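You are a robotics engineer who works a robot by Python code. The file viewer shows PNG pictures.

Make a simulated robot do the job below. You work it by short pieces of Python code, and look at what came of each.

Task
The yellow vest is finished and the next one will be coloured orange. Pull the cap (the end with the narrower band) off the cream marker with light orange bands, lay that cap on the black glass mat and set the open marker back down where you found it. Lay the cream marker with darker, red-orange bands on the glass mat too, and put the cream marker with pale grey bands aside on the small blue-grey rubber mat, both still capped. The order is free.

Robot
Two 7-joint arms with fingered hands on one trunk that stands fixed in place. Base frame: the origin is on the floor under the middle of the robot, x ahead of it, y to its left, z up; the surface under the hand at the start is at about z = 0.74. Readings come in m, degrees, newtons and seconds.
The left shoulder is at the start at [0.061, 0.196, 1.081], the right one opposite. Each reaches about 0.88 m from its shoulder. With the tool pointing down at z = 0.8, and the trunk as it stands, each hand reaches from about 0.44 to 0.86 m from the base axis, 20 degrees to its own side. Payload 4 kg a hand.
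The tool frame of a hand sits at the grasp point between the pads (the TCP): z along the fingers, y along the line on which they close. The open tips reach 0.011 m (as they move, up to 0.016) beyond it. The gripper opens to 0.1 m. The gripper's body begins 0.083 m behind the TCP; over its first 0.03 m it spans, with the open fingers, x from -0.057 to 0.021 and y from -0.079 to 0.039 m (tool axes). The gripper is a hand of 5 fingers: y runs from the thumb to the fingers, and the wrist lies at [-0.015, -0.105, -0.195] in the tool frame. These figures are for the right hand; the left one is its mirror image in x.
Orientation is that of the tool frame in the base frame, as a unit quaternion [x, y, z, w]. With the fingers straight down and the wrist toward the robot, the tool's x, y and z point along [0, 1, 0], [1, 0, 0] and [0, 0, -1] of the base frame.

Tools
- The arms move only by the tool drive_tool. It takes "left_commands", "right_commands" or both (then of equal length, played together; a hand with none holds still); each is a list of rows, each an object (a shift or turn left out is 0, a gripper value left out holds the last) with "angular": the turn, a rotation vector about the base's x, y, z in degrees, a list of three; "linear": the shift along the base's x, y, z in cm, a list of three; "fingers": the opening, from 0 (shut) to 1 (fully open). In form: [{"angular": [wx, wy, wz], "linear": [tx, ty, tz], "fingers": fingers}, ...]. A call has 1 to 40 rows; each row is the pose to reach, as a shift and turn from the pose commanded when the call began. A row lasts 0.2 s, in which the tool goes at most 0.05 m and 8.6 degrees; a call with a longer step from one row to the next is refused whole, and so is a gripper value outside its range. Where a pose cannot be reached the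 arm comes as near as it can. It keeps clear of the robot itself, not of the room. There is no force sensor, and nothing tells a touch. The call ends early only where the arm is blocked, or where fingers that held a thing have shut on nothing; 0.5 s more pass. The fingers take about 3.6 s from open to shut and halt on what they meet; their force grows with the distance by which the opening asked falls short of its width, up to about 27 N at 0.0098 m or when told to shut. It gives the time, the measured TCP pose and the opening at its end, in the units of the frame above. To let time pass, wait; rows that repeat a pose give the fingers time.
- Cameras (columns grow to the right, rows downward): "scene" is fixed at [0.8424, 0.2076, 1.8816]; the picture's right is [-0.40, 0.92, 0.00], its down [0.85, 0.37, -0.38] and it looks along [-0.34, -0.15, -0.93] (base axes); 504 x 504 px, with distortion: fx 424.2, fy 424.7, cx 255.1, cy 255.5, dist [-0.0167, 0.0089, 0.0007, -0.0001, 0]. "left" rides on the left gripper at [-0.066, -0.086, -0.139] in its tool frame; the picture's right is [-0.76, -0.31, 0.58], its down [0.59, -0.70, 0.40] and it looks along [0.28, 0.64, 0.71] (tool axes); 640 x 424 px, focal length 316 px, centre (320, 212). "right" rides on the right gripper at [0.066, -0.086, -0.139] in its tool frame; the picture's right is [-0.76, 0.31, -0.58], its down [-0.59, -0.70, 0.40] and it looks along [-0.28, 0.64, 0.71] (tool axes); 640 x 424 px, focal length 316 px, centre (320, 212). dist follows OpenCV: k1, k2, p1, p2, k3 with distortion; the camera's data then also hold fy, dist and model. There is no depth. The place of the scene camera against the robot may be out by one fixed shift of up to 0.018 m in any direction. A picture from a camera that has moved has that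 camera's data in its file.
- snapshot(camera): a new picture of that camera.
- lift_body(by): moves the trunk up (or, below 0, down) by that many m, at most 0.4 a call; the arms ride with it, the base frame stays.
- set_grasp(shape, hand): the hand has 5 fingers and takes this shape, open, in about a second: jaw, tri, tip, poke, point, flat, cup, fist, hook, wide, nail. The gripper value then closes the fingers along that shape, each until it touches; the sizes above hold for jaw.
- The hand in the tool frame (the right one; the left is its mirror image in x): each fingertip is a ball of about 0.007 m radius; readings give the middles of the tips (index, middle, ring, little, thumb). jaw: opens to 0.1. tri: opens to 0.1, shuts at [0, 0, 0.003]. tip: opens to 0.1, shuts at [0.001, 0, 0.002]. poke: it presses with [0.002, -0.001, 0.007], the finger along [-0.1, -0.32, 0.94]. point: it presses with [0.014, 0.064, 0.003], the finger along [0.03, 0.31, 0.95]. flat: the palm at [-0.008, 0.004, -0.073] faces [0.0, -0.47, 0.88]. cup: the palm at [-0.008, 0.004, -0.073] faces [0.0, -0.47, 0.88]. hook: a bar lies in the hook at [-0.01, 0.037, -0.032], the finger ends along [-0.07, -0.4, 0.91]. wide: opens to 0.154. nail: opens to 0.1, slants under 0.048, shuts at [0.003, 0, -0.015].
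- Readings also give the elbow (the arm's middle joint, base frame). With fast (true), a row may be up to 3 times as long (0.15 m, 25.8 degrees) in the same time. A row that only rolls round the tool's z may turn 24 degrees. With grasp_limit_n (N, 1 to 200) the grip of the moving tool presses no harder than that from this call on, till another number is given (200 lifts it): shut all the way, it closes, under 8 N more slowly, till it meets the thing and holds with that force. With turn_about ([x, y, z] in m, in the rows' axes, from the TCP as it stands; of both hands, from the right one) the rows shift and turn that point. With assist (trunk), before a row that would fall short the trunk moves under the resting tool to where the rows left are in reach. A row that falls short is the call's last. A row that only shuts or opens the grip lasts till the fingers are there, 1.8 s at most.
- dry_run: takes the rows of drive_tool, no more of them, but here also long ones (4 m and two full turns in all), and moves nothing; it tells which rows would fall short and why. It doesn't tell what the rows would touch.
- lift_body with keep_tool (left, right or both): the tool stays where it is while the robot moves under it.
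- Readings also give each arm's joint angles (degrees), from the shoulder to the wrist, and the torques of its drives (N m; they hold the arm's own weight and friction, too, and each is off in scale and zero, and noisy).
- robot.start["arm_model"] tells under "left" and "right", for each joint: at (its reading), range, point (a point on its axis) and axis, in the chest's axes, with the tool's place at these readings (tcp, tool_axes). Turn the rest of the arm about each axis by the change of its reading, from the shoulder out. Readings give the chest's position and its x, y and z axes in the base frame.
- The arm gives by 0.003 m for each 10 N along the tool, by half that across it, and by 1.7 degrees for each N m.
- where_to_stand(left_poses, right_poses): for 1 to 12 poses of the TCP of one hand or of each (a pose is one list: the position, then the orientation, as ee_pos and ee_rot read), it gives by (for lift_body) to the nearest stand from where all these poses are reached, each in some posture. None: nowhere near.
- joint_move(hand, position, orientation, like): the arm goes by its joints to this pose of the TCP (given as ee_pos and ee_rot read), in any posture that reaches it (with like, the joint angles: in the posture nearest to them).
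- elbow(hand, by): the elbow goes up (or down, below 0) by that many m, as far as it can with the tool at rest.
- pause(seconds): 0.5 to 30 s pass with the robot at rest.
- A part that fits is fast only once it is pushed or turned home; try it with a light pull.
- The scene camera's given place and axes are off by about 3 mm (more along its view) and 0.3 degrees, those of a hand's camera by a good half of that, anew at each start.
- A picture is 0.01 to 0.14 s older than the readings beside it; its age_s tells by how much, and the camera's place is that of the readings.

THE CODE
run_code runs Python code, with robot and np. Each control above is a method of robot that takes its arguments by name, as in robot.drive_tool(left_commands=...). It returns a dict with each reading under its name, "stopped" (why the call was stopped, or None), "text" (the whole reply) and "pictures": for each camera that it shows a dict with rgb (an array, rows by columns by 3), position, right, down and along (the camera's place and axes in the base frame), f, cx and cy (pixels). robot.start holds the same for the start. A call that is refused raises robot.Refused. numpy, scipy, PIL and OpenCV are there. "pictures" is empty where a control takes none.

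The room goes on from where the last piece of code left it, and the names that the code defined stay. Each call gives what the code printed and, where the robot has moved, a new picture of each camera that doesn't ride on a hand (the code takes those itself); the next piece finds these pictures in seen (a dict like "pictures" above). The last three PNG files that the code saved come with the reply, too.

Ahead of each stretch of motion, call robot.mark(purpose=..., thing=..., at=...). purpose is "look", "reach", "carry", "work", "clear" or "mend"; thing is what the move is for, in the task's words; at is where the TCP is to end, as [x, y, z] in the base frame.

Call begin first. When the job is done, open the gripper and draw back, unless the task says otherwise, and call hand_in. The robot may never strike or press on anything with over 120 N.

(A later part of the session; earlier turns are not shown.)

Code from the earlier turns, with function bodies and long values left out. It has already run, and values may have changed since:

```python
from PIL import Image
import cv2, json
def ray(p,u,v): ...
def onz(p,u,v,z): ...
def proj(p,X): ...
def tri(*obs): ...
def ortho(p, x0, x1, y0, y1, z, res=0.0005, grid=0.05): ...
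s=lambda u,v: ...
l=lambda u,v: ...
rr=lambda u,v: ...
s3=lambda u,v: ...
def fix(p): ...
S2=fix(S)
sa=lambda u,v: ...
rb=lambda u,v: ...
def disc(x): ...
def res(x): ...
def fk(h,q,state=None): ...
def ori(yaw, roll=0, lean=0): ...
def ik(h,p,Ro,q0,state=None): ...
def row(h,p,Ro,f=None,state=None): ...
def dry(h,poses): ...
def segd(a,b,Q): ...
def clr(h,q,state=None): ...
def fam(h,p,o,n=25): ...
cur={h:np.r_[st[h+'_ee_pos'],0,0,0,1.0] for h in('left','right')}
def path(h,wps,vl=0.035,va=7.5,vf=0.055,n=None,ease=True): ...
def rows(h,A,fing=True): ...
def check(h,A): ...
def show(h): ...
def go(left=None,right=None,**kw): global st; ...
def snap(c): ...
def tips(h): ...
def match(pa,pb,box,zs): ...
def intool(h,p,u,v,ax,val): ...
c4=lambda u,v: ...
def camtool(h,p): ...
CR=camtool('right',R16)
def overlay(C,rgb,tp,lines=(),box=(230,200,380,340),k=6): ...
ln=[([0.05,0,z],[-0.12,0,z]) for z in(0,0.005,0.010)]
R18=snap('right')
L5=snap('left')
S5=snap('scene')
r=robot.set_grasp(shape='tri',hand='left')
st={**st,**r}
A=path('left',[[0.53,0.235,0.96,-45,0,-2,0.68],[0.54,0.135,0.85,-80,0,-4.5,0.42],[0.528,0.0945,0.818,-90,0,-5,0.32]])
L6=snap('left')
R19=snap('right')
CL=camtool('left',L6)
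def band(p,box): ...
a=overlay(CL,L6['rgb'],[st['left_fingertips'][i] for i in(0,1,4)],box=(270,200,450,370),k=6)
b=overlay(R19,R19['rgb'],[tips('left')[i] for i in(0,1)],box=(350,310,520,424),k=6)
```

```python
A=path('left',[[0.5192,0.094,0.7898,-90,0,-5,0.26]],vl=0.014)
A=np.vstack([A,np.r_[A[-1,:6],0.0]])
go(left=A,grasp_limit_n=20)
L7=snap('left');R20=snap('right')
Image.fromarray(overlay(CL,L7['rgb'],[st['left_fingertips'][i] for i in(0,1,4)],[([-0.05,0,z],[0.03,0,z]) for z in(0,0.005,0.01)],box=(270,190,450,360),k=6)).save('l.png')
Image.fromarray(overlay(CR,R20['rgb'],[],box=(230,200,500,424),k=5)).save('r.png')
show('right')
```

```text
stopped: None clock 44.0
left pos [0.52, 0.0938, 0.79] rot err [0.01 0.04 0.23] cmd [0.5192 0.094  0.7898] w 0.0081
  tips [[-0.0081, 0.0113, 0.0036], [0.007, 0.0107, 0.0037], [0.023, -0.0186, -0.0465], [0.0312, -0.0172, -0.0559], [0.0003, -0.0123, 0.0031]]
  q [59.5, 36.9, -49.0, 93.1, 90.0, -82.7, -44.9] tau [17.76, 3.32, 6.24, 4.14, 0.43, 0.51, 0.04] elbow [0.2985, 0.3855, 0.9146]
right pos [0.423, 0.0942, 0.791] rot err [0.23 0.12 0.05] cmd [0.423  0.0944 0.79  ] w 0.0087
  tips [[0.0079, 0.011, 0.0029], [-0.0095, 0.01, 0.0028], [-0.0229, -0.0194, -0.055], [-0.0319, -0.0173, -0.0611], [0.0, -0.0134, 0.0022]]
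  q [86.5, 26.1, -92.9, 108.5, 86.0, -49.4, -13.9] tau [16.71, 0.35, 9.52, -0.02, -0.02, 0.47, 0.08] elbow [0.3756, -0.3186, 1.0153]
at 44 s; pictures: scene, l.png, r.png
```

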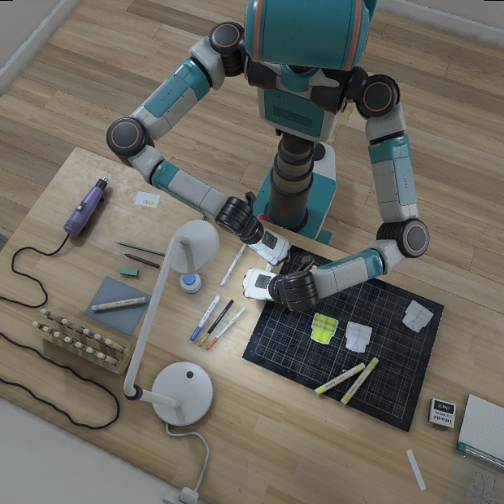

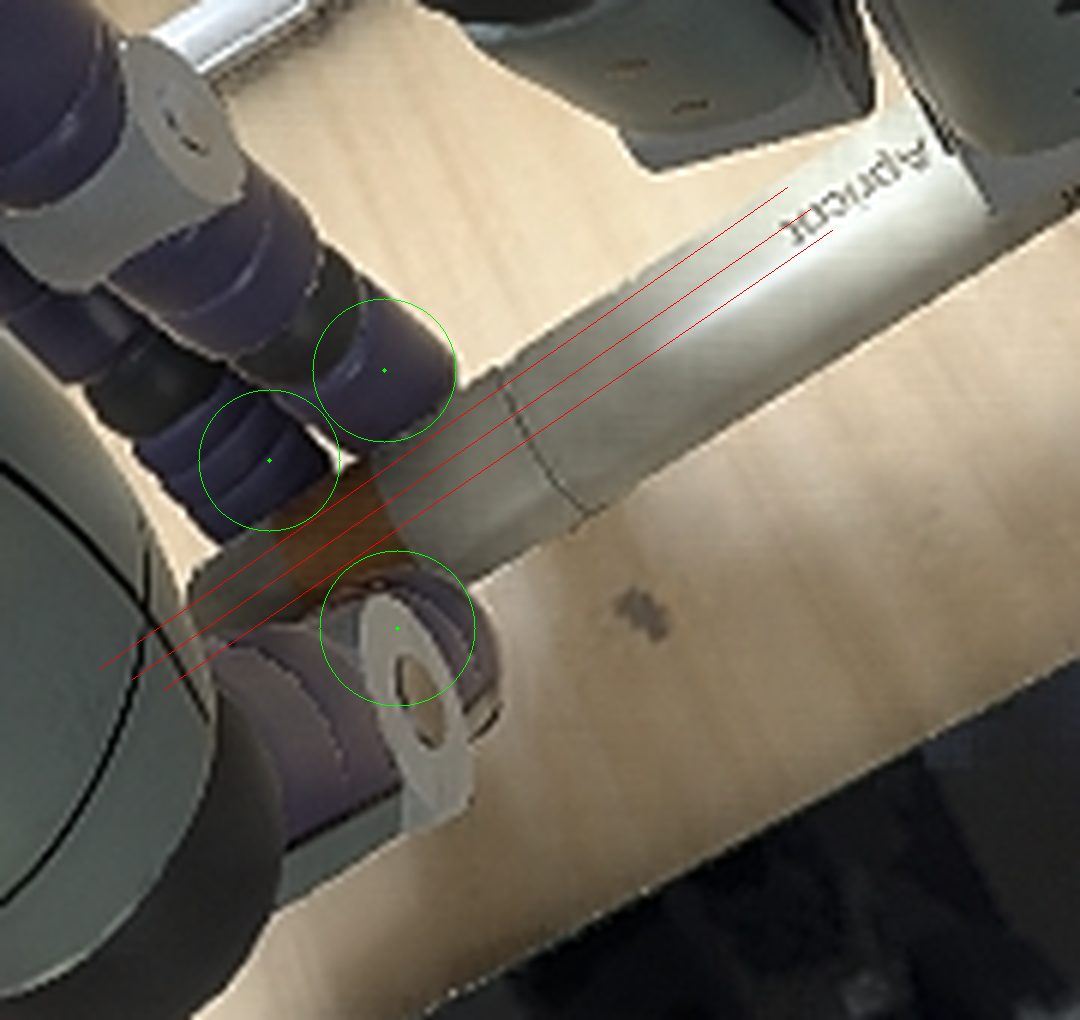

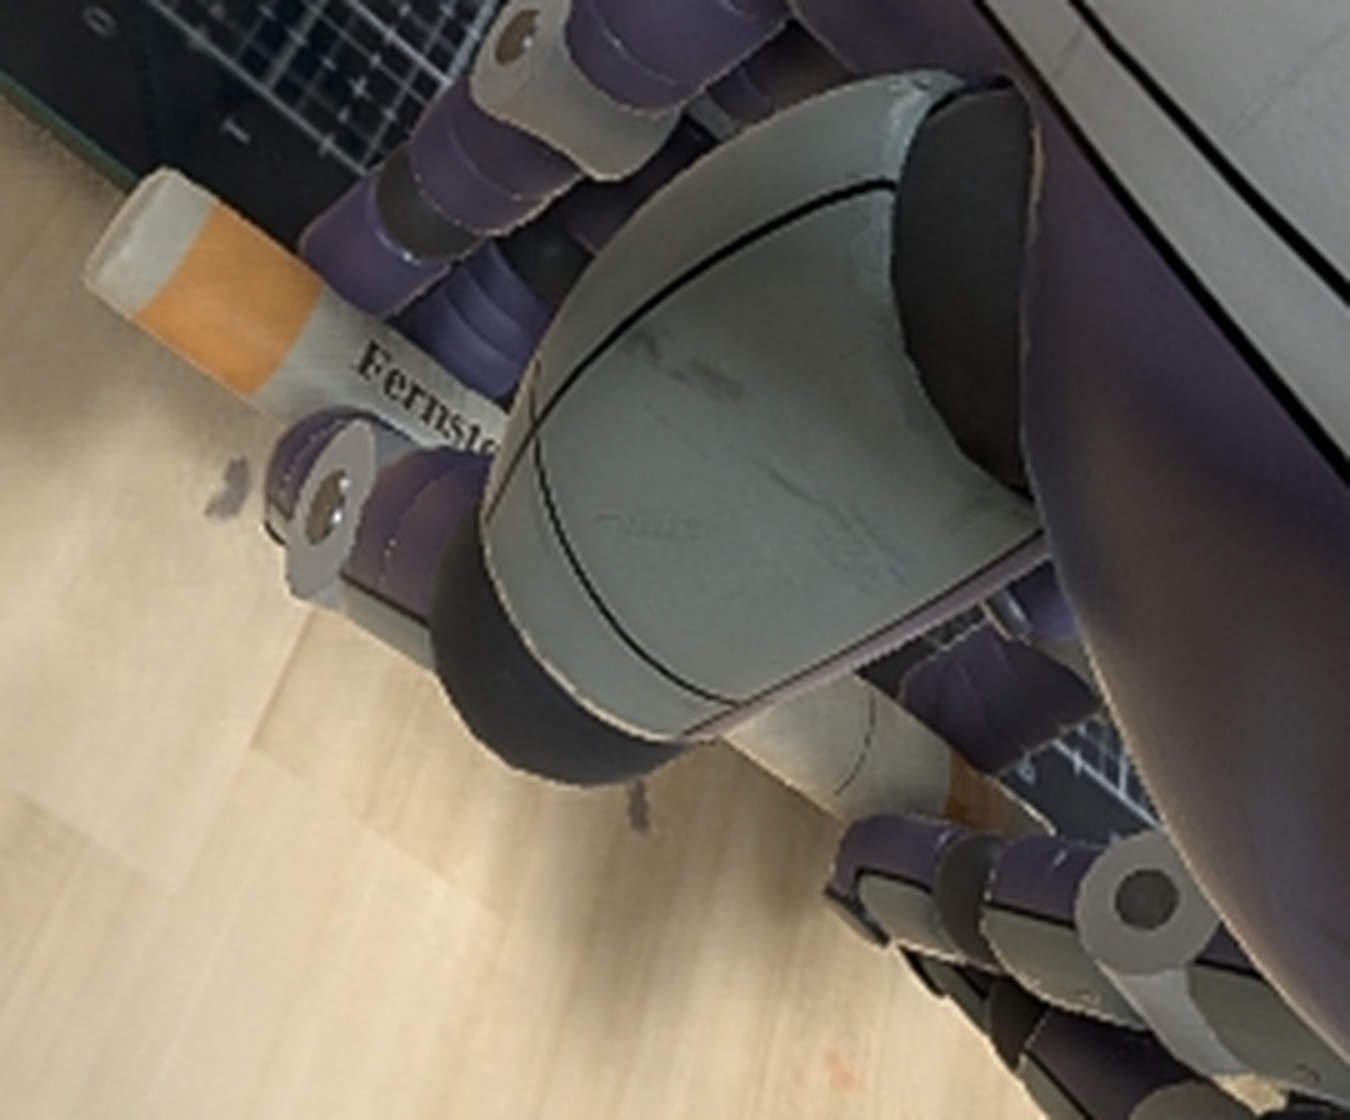

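```python
robot.mark(purpose='work',thing='cap of the cream marker with light orange bands',at=[0.567,0.094,0.79])
A=np.array([[0.5192+d,0.094,0.7898,-90,0,-5,0] for d in(0.002,0.005,0.008,0.011,0.014)])
go(left=A)
L8=snap('left');R21=snap('right')
Image.fromarray(overlay(CL,L8['rgb'],[st['left_fingertips'][i] for i in(0,1,4)],[([-0.05,0,z],[0.03,0,z]) for z in(0,0.005,0.01)],box=(270,190,450,360),k=6)).save('l.png')
Image.fromarray(overlay(CR,R21['rgb'],[],box=(230,200,500,424),k=5)).save('r.png')
show('right')
```

```text
stopped: None clock 45.6
left pos [0.5333, 0.0943, 0.7912] rot err [0.01 0.04 0.23] cmd [0.5332 0.094  0.7898] w 0.0102
  tips [[-0.0078, 0.0124, 0.0028], [0.0097, 0.0103, 0.0039], [0.0228, -0.0184, -0.0556], [0.0323, -0.0165, -0.063], [-0.0019, -0.013, 0.0024]]
  q [60.8, 35.3, -49.2, 89.4, 89.9, -83.4, -46.7] tau [17.95, 2.86, 6.27, 4.09, 0.44, 0.66, 0.0] elbow [0.308, 0.3767, 0.9216]
right pos [0.423, 0.094, 0.791] rot err [ 0.23  0.12 -0.06] cmd [0.423  0.0944 0.79  ] w 0.0084
  tips [[0.0079, 0.011, 0.0029], [-0.0095, 0.01, 0.0028], [-0.0229, -0.0194, -0.055], [-0.0319, -0.0173, -0.0611], [0.0001, -0.0143, 0.0031]]
  q [86.5, 26.1, -92.9, 108.5, 86.0, -49.4, -13.8] tau [16.59, -0.9, 9.64, -0.65, 0.04, 0.53, -0.07] elbow [0.3756, -0.3186, 1.0153]
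at 46 s; pictures: scene, l.png, r.png
```

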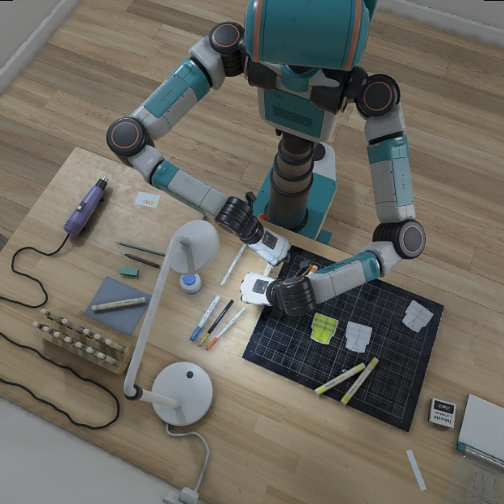

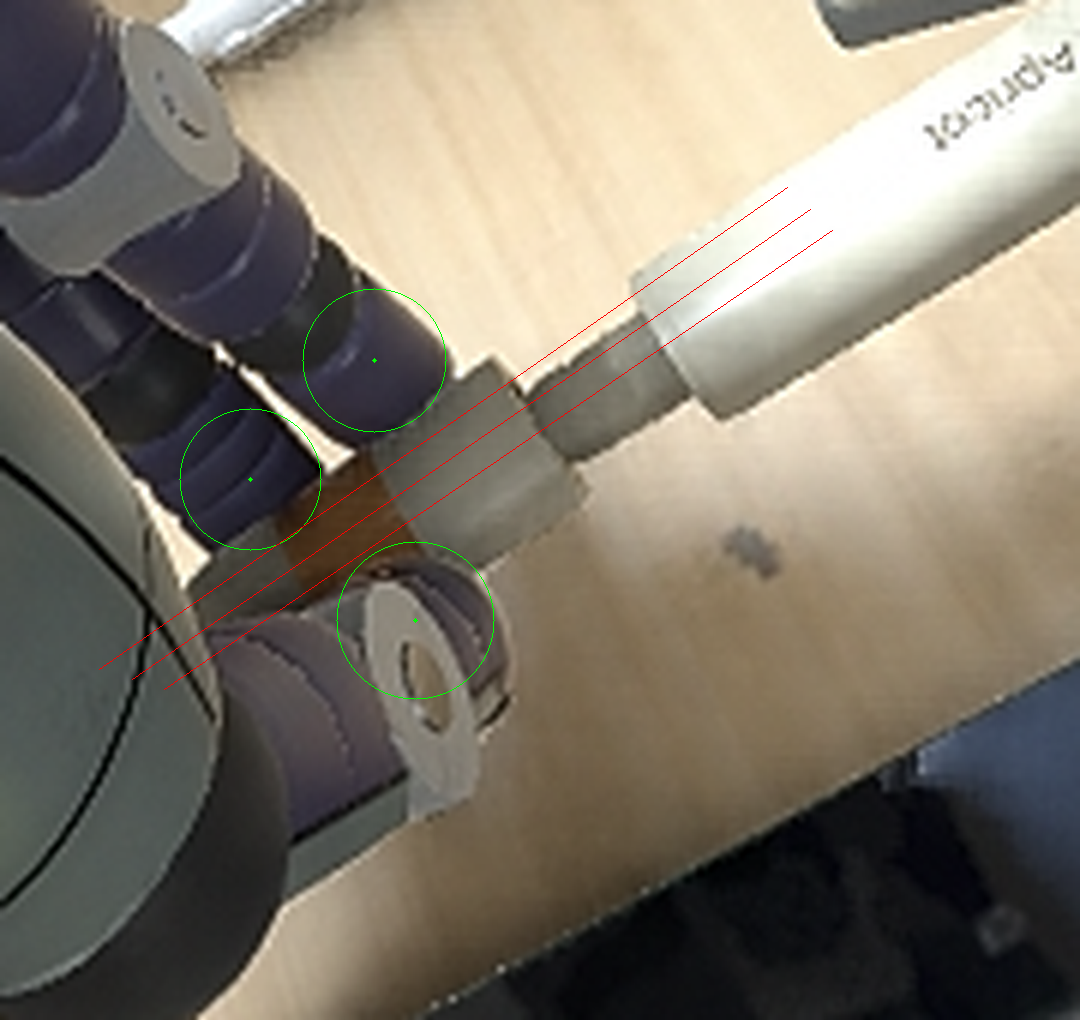

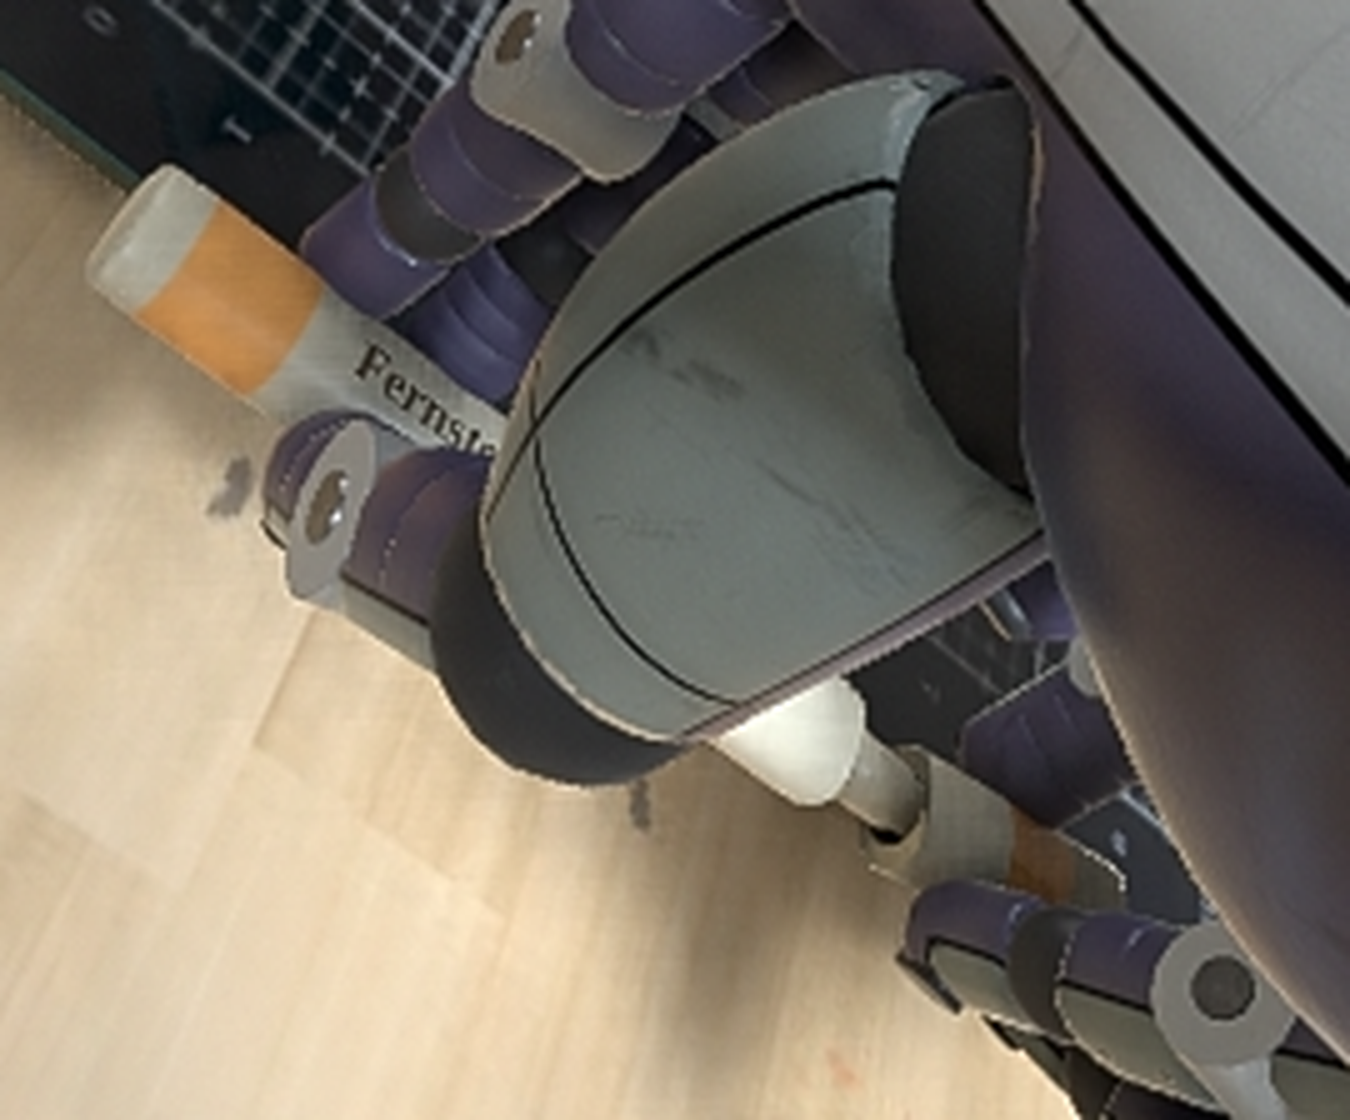

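```python
A=np.array([[x,0.0938,0.7895,-90,0,-5,0] for x in(0.539,0.548,0.558,0.567)])
go(left=A)
L9=snap('left')
Image.fromarray(L9['rgb']).crop((260,110,560,360)).resize((1200,1000),Image.LANCZOS).save('a.png')
robot.mark(purpose='carry',thing='cap of the cream marker with light orange bands',at=[0.60,0.197,0.757])
if st['left_gripper_width']>0.006:
    A=path('left',[[0.590,0.135,0.788,-86,0,-5,0],[0.599,0.19,0.773,-81,0,-5,0],[0.60,0.197,0.762,-80,0,-5,0]],vl=0.03)
    A=np.vstack([A,[0.60,0.197,0.7585,-80,0,-5,0],[0.60,0.197,0.7565,-80,0,-5,0]])
    go(left=A)
L10=snap('left');R22=snap('right')
Image.fromarray(L10['rgb']).resize((1280,848),Image.LANCZOS).save('l.png')
Image.fromarray(overlay(CR,R22['rgb'],[],ln,box=(230,200,500,424),k=5)).save('r.png')
```

```text
stopped: None clock 47.0
left pos [0.5659, 0.0941, 0.7903] rot err [0.12 0.16 0.11] cmd [0.567  0.0938 0.7895] w 0.0075
  tips [[-0.0089, 0.011, 0.0025], [0.0108, 0.0106, 0.0049], [0.0228, -0.0184, -0.0556], [0.0323, -0.0165, -0.063], [-0.0002, -0.013, 0.0035]]
  q [64.0, 31.3, -49.5, 80.0, 89.8, -84.7, -51.4] tau [18.79, 3.26, 5.91, 4.79, 0.43, 0.63, 0.1] elbow [0.3231, 0.3564, 0.9267]
stopped: None clock 49.0
left pos [0.5998, 0.1969, 0.7586] rot err [-0.23 -0.42 -0.35] cmd [0.6    0.197  0.7565] w 0.0073
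  tips [[-0.0082, 0.0104, 0.0028], [0.0092, 0.0108, 0.0045], [0.0228, -0.0184, -0.0556], [0.0323, -0.0165, -0.063], [0.0011, -0.0126, 0.0021]]
  q [61.5, 36.9, -45.0, 69.6, 90.5, -82.8, -59.8] tau [15.94, 4.66, 4.46, 4.25, 0.08, 0.34, 0.04] elbow [0.3044, 0.3827, 0.9276]
at 49 s; pictures: scene, a.png, l.png, r.png
```

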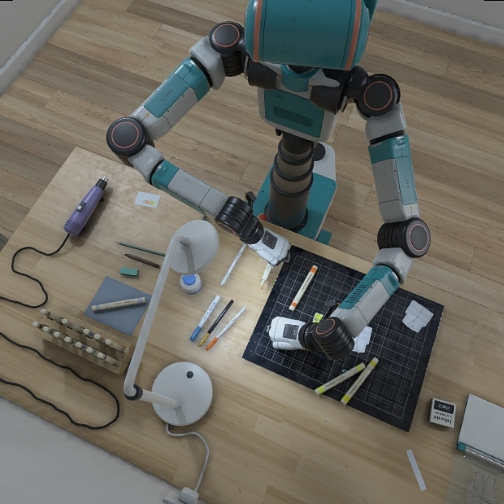

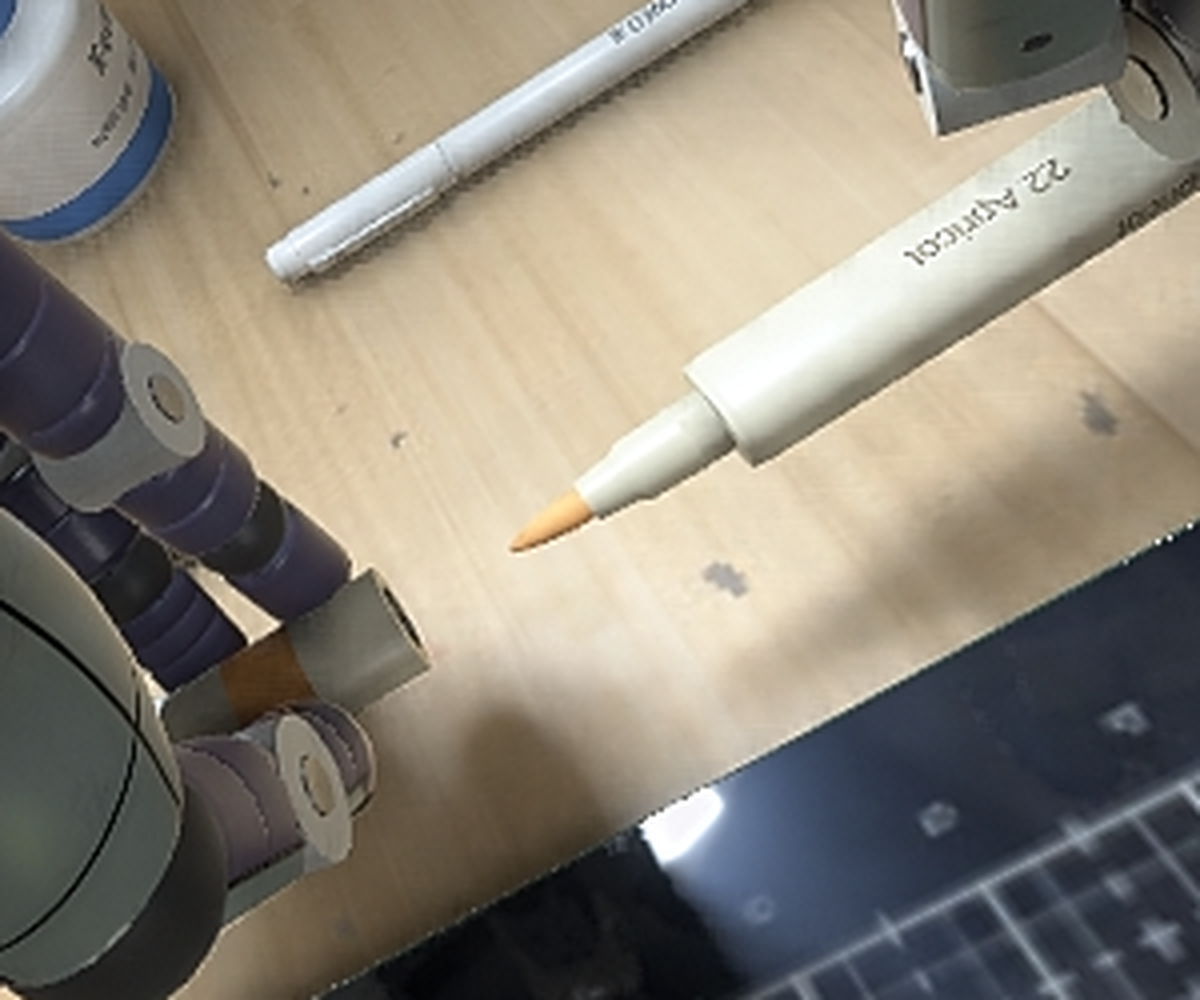

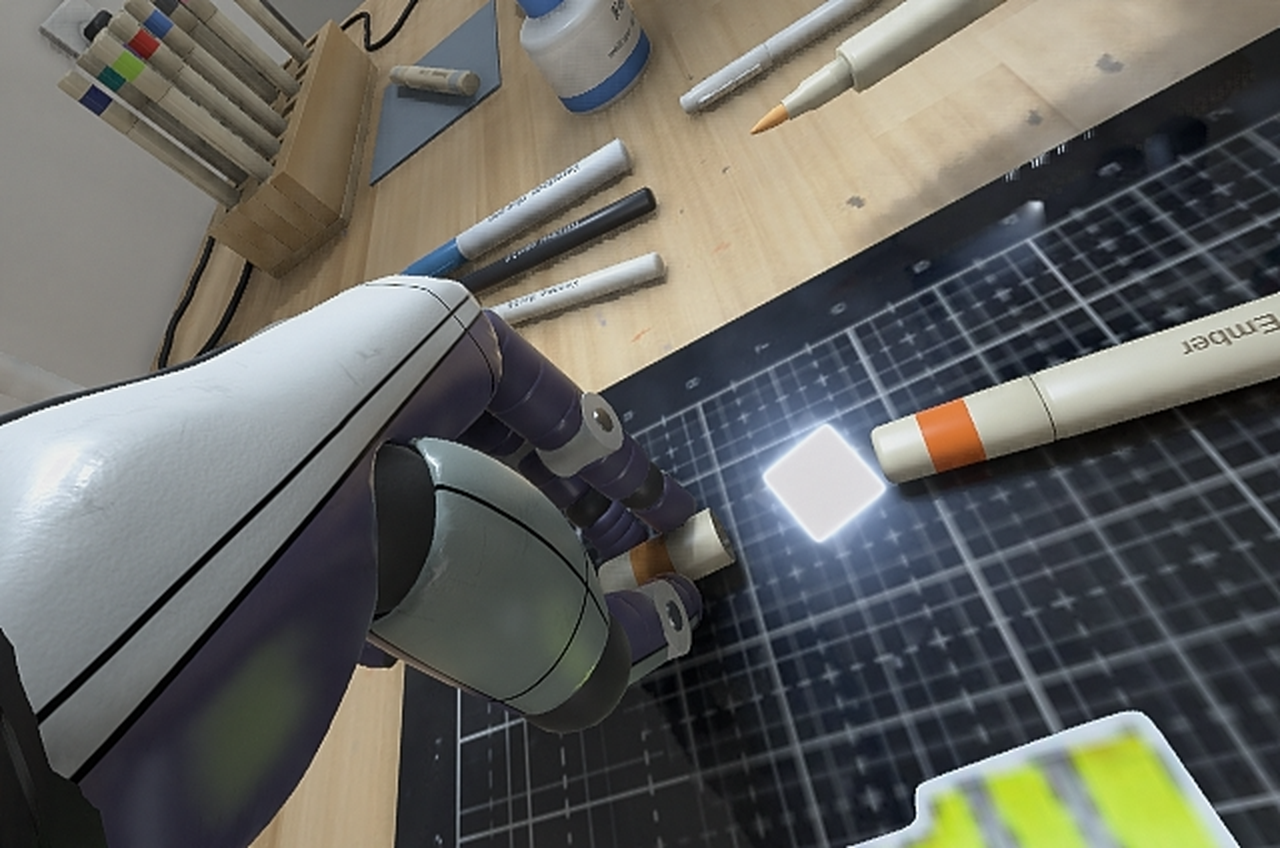

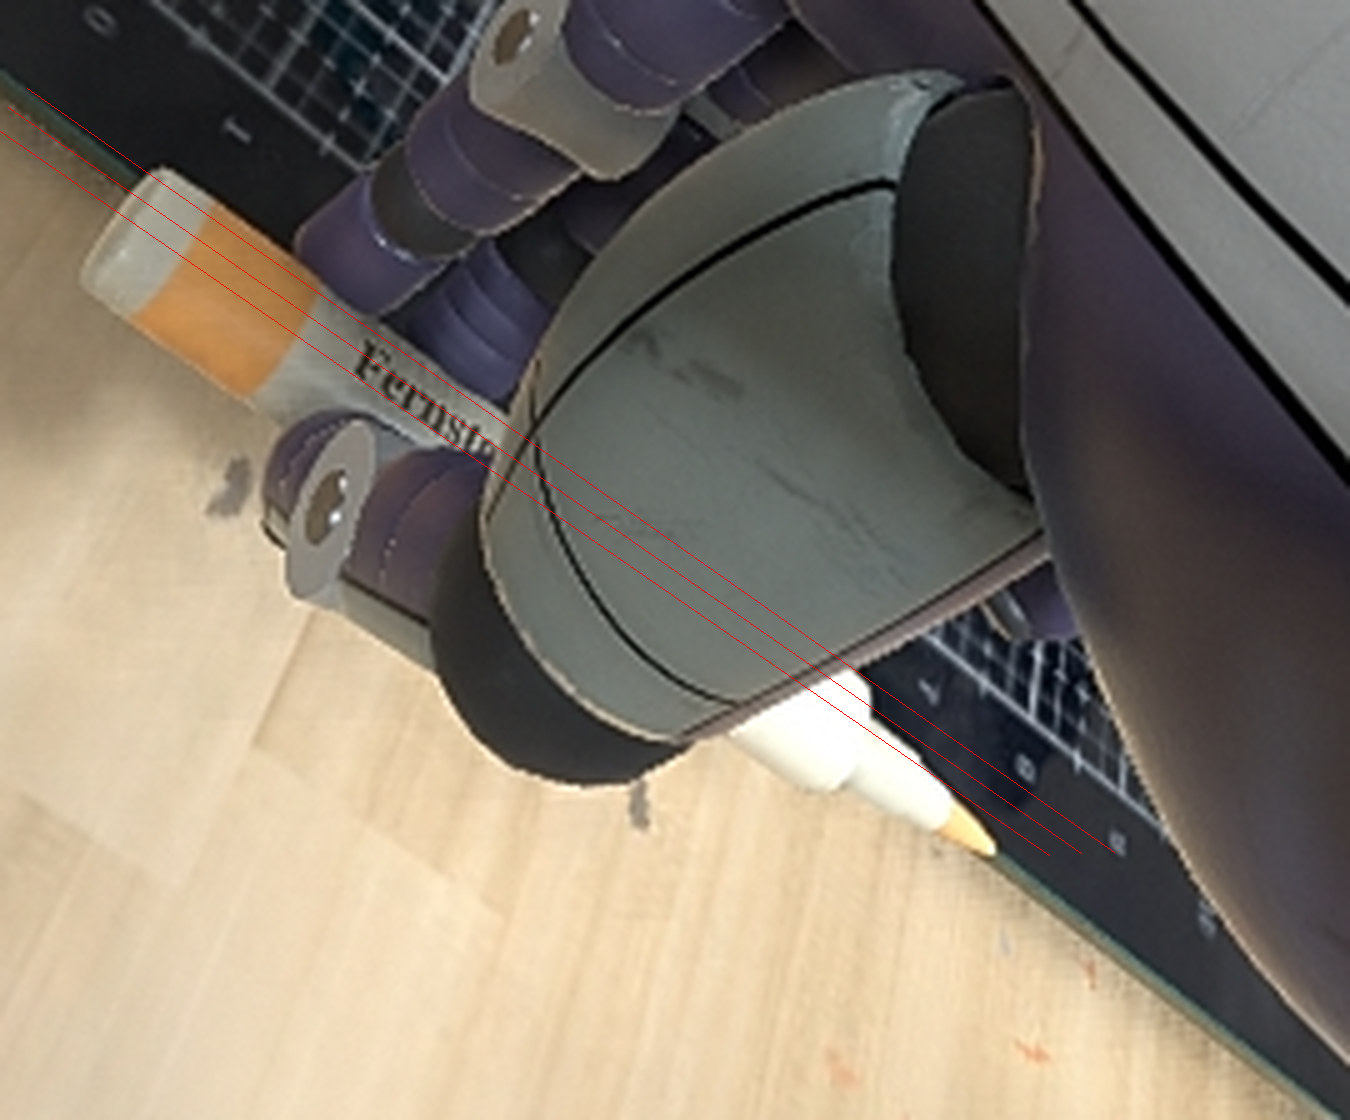

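```python
robot.mark(purpose='clear',thing='cap of the cream marker with light orange bands',at=[0.56,0.27,0.88])
A=np.array([[0.60,0.197,z,-80,0,-5,f] for z,f in((0.7572,0.09),(0.7575,0.14),(0.7578,0.19),(0.758,0.30),(0.761,0.30),(0.769,0.30),(0.783,0.30))])
c0=cur['left'].copy();cur['left']=A[-1].copy()
B=path('left',[[0.595,0.205,0.815,-78,0,-4,0.35],[0.56,0.27,0.88,-60,0,0,0.5]],vl=0.03,ease=True)
cur['left']=c0
go(left=np.vstack([A,B]))
L11=snap('left')
Image.fromarray(L11['rgb']).resize((1280,848),Image.LANCZOS).save('l.png')
```

```text
stopped: None clock 53.1
left pos [0.5606, 0.2692, 0.881] rot err [ 0.14 -0.08  0.02] cmd [0.56 0.27 0.88] w 0.0475
  tips [[-0.009, 0.0321, 0.0039], [0.0095, 0.0319, 0.0042], [0.0239, -0.015, -0.0411], [0.0325, -0.0148, -0.0488], [0.0004, -0.0336, 0.0034]]
  q [60.1, 56.8, -37.1, 95.4, 91.1, -79.3, -32.5] tau [15.4, 6.52, 6.47, 2.97, 0.3, 0.74, 0.05] elbow [0.2374, 0.4732, 0.9741]
at 53 s; pictures: scene, l.png
```

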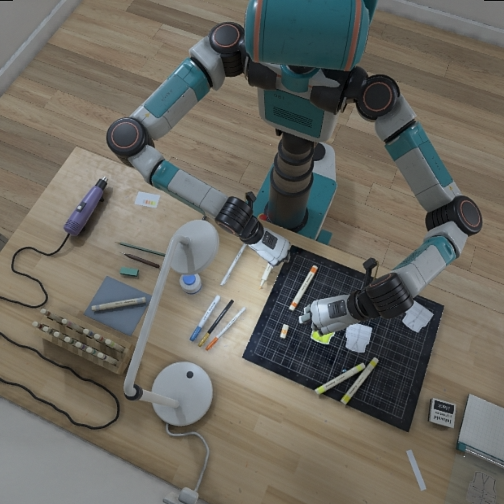

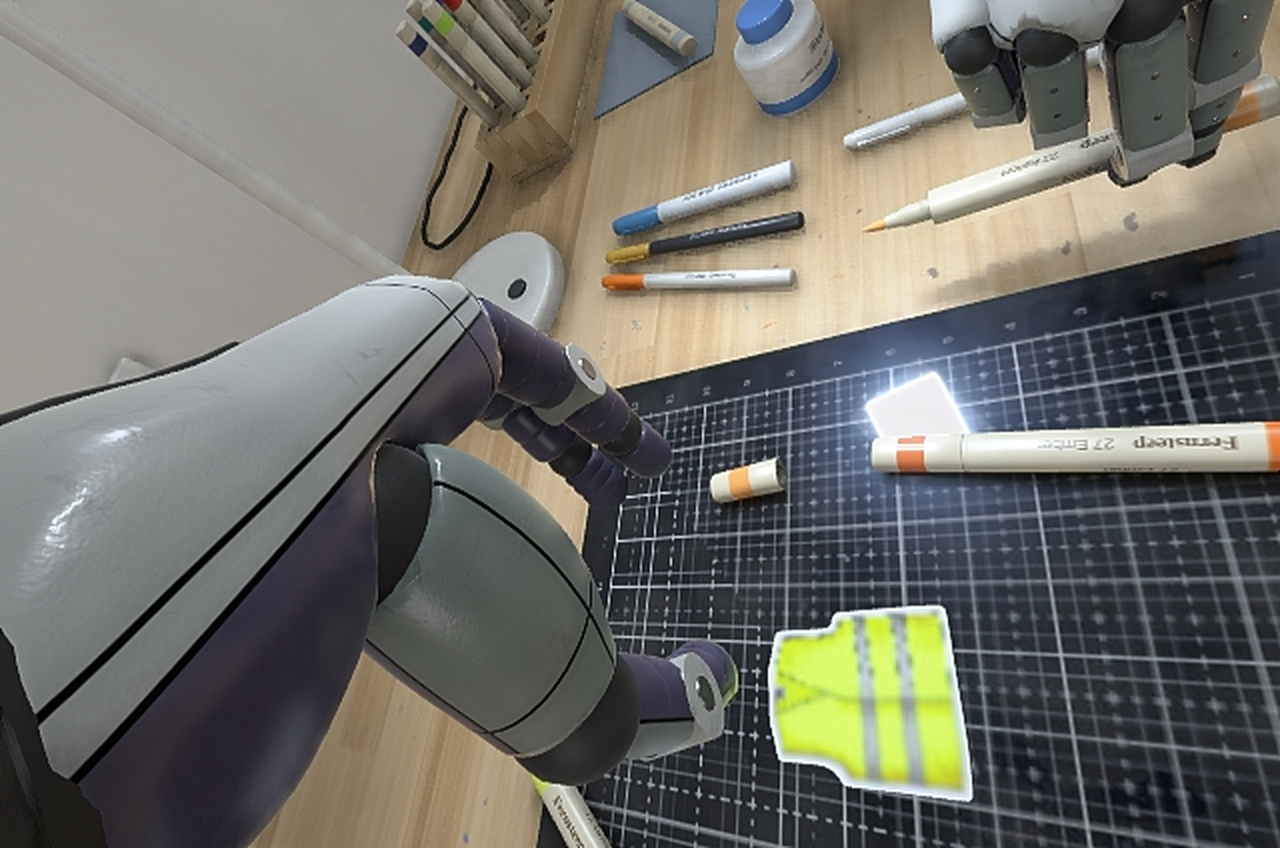

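```python
robot.mark(purpose='carry',thing='open cream marker with light orange bands',at=[0.423,0.0955,0.752])
A=np.array([[0.423,y,z,yw,0,0,0] for y,z,yw in((0.0946,0.784,93.9),(0.095,0.773,94.7),(0.0954,0.762,95.4),(0.0955,0.755,95.7),(0.0955,0.7515,95.7))])
go(right=A)
R23=snap('right');L12=snap('left')
Image.fromarray(overlay(CR,R23['rgb'],[],ln,box=(230,200,500,424),k=4)).save('r.png')
Image.fromarray(L12['rgb']).crop((420,0,640,170)).resize((1320,1020),Image.LANCZOS).save('l.png')
```

```text
stopped: None clock 54.4
right pos [0.4231, 0.0958, 0.7531] rot err [ 0.    0.   -0.31] cmd [0.423  0.0955 0.7515] w 0.0104
  tips [[0.0084, 0.0119, 0.0025], [-0.0089, 0.0113, 0.0035], [-0.0229, -0.0194, -0.055], [-0.0319, -0.0173, -0.0611], [0.0004, -0.0131, 0.0017]]
  q [83.4, 25.0, -95.2, 105.1, 85.4, -46.8, -18.7] tau [16.91, -0.08, 9.31, 0.09, 0.01, 0.57, 0.0] elbow [0.3731, -0.3138, 0.9983]
at 54 s; pictures: scene, r.png, l.png
```

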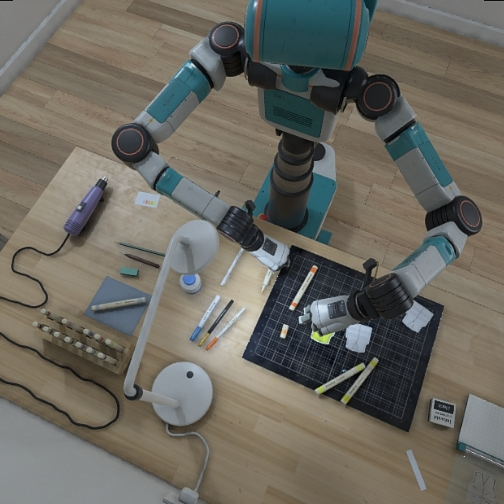

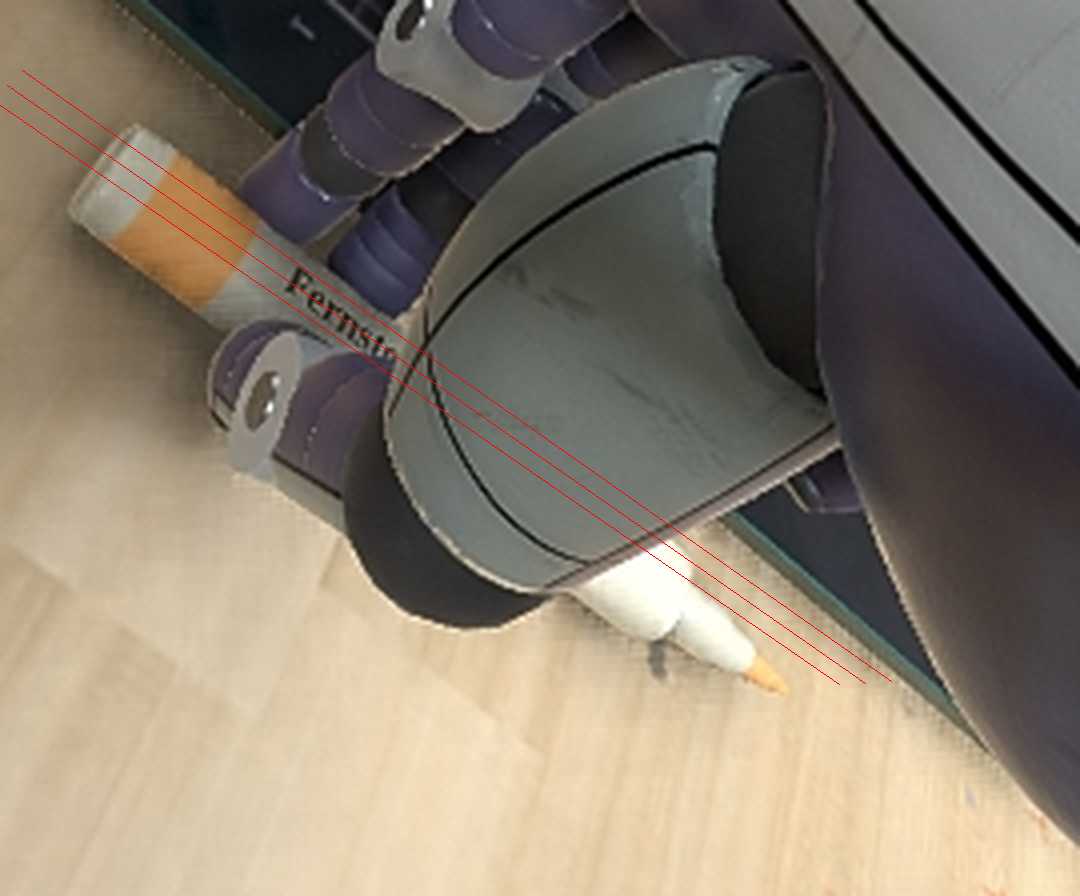

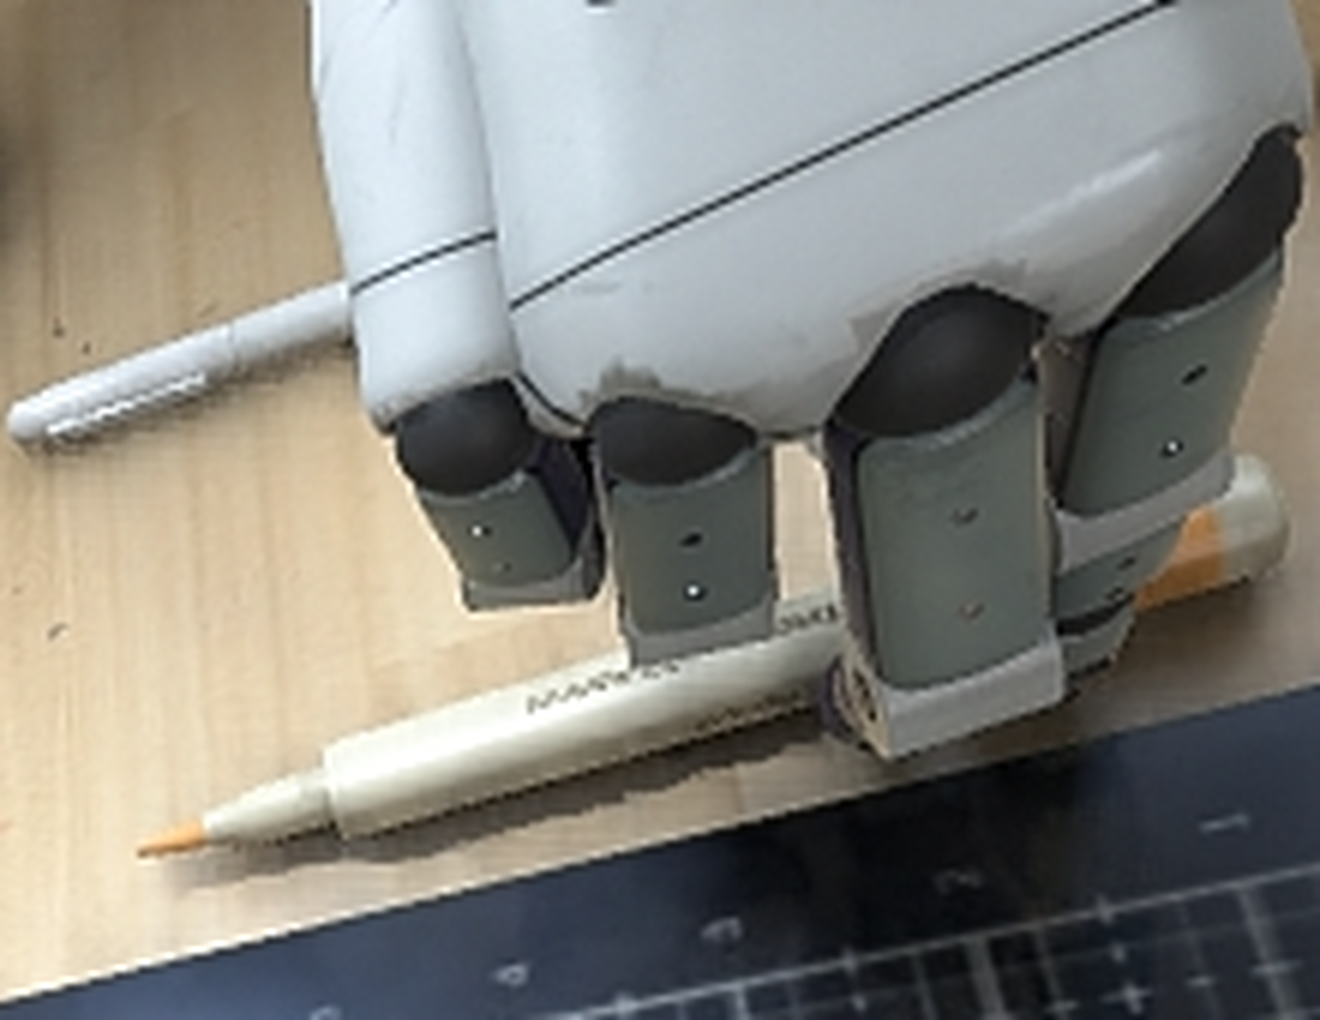

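```python
robot.mark(purpose='clear',thing='open cream marker with light orange bands',at=[0.44,-0.10,0.88])
A=np.array([[0.423,0.0955,z,95.7,0,0,f] for z,f in((0.751,0.11),(0.751,0.16),(0.7515,0.23),(0.755,0.25),(0.762,0.28),(0.772,0.30),(0.786,0.33))])
c0=cur['right'].copy();cur['right']=A[-1].copy()
B=path('right',[[0.425,0.075,0.825,91,0,0,0.42],[0.44,-0.10,0.88,55,0,0,0.8]],vl=0.035,ease=True)
cur['right']=c0
A=np.vstack([A,B]);check('right',A)
go(right=A)
L13=snap('left');R24=snap('right');S9=snap('scene')
Image.fromarray(L13['rgb']).resize((1280,848),Image.LANCZOS).save('l.png')
Image.fromarray(R24['rgb']).resize((1280,848),Image.LANCZOS).save('r.png')
Image.fromarray(np.vstack([ortho(p,0.33,0.92,-0.45,0.6,0.745,0.0008,0.1) for p in(S2,S9)])).save('a.png')
```

```text
18 rows; lamp distance of centre lines {'up': 0.343, 'fore': 0.156, 'hand': 0.156, 'cam': 0.248} q [ 96.  61. -88. 131.  78. -55.  19.]
every row is in reach
right fingertips at the last pose, as now bent (base frame): [[0.44, -0.085, 0.878], [0.454, -0.096, 0.877], [0.448, -0.129, 0.936], [0.456, -0.132, 0.943], [0.433, -0.11, 0.879]]
stopped: None clock 58.9
right pos [0.4408, -0.0999, 0.8822] rot err [ 0.36  0.01 -0.17] cmd [ 0.44 -0.1   0.88] w 0.0795
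  tips [[0.0092, 0.0467, 0.0029], [-0.0078, 0.047, 0.0041], [-0.0226, -0.0176, -0.041], [-0.0335, -0.0164, -0.0483], [0.0004, -0.0473, 0.0028]]
  q [94.9, 61.2, -87.6, 130.9, 78.0, -54.9, 18.2] tau [13.35, -0.71, 8.65, -1.55, -0.34, 0.44, -0.02] elbow [0.252, -0.4821, 1.0723]
at 59 s; pictures: scene, l.png, r.png, a.png
```

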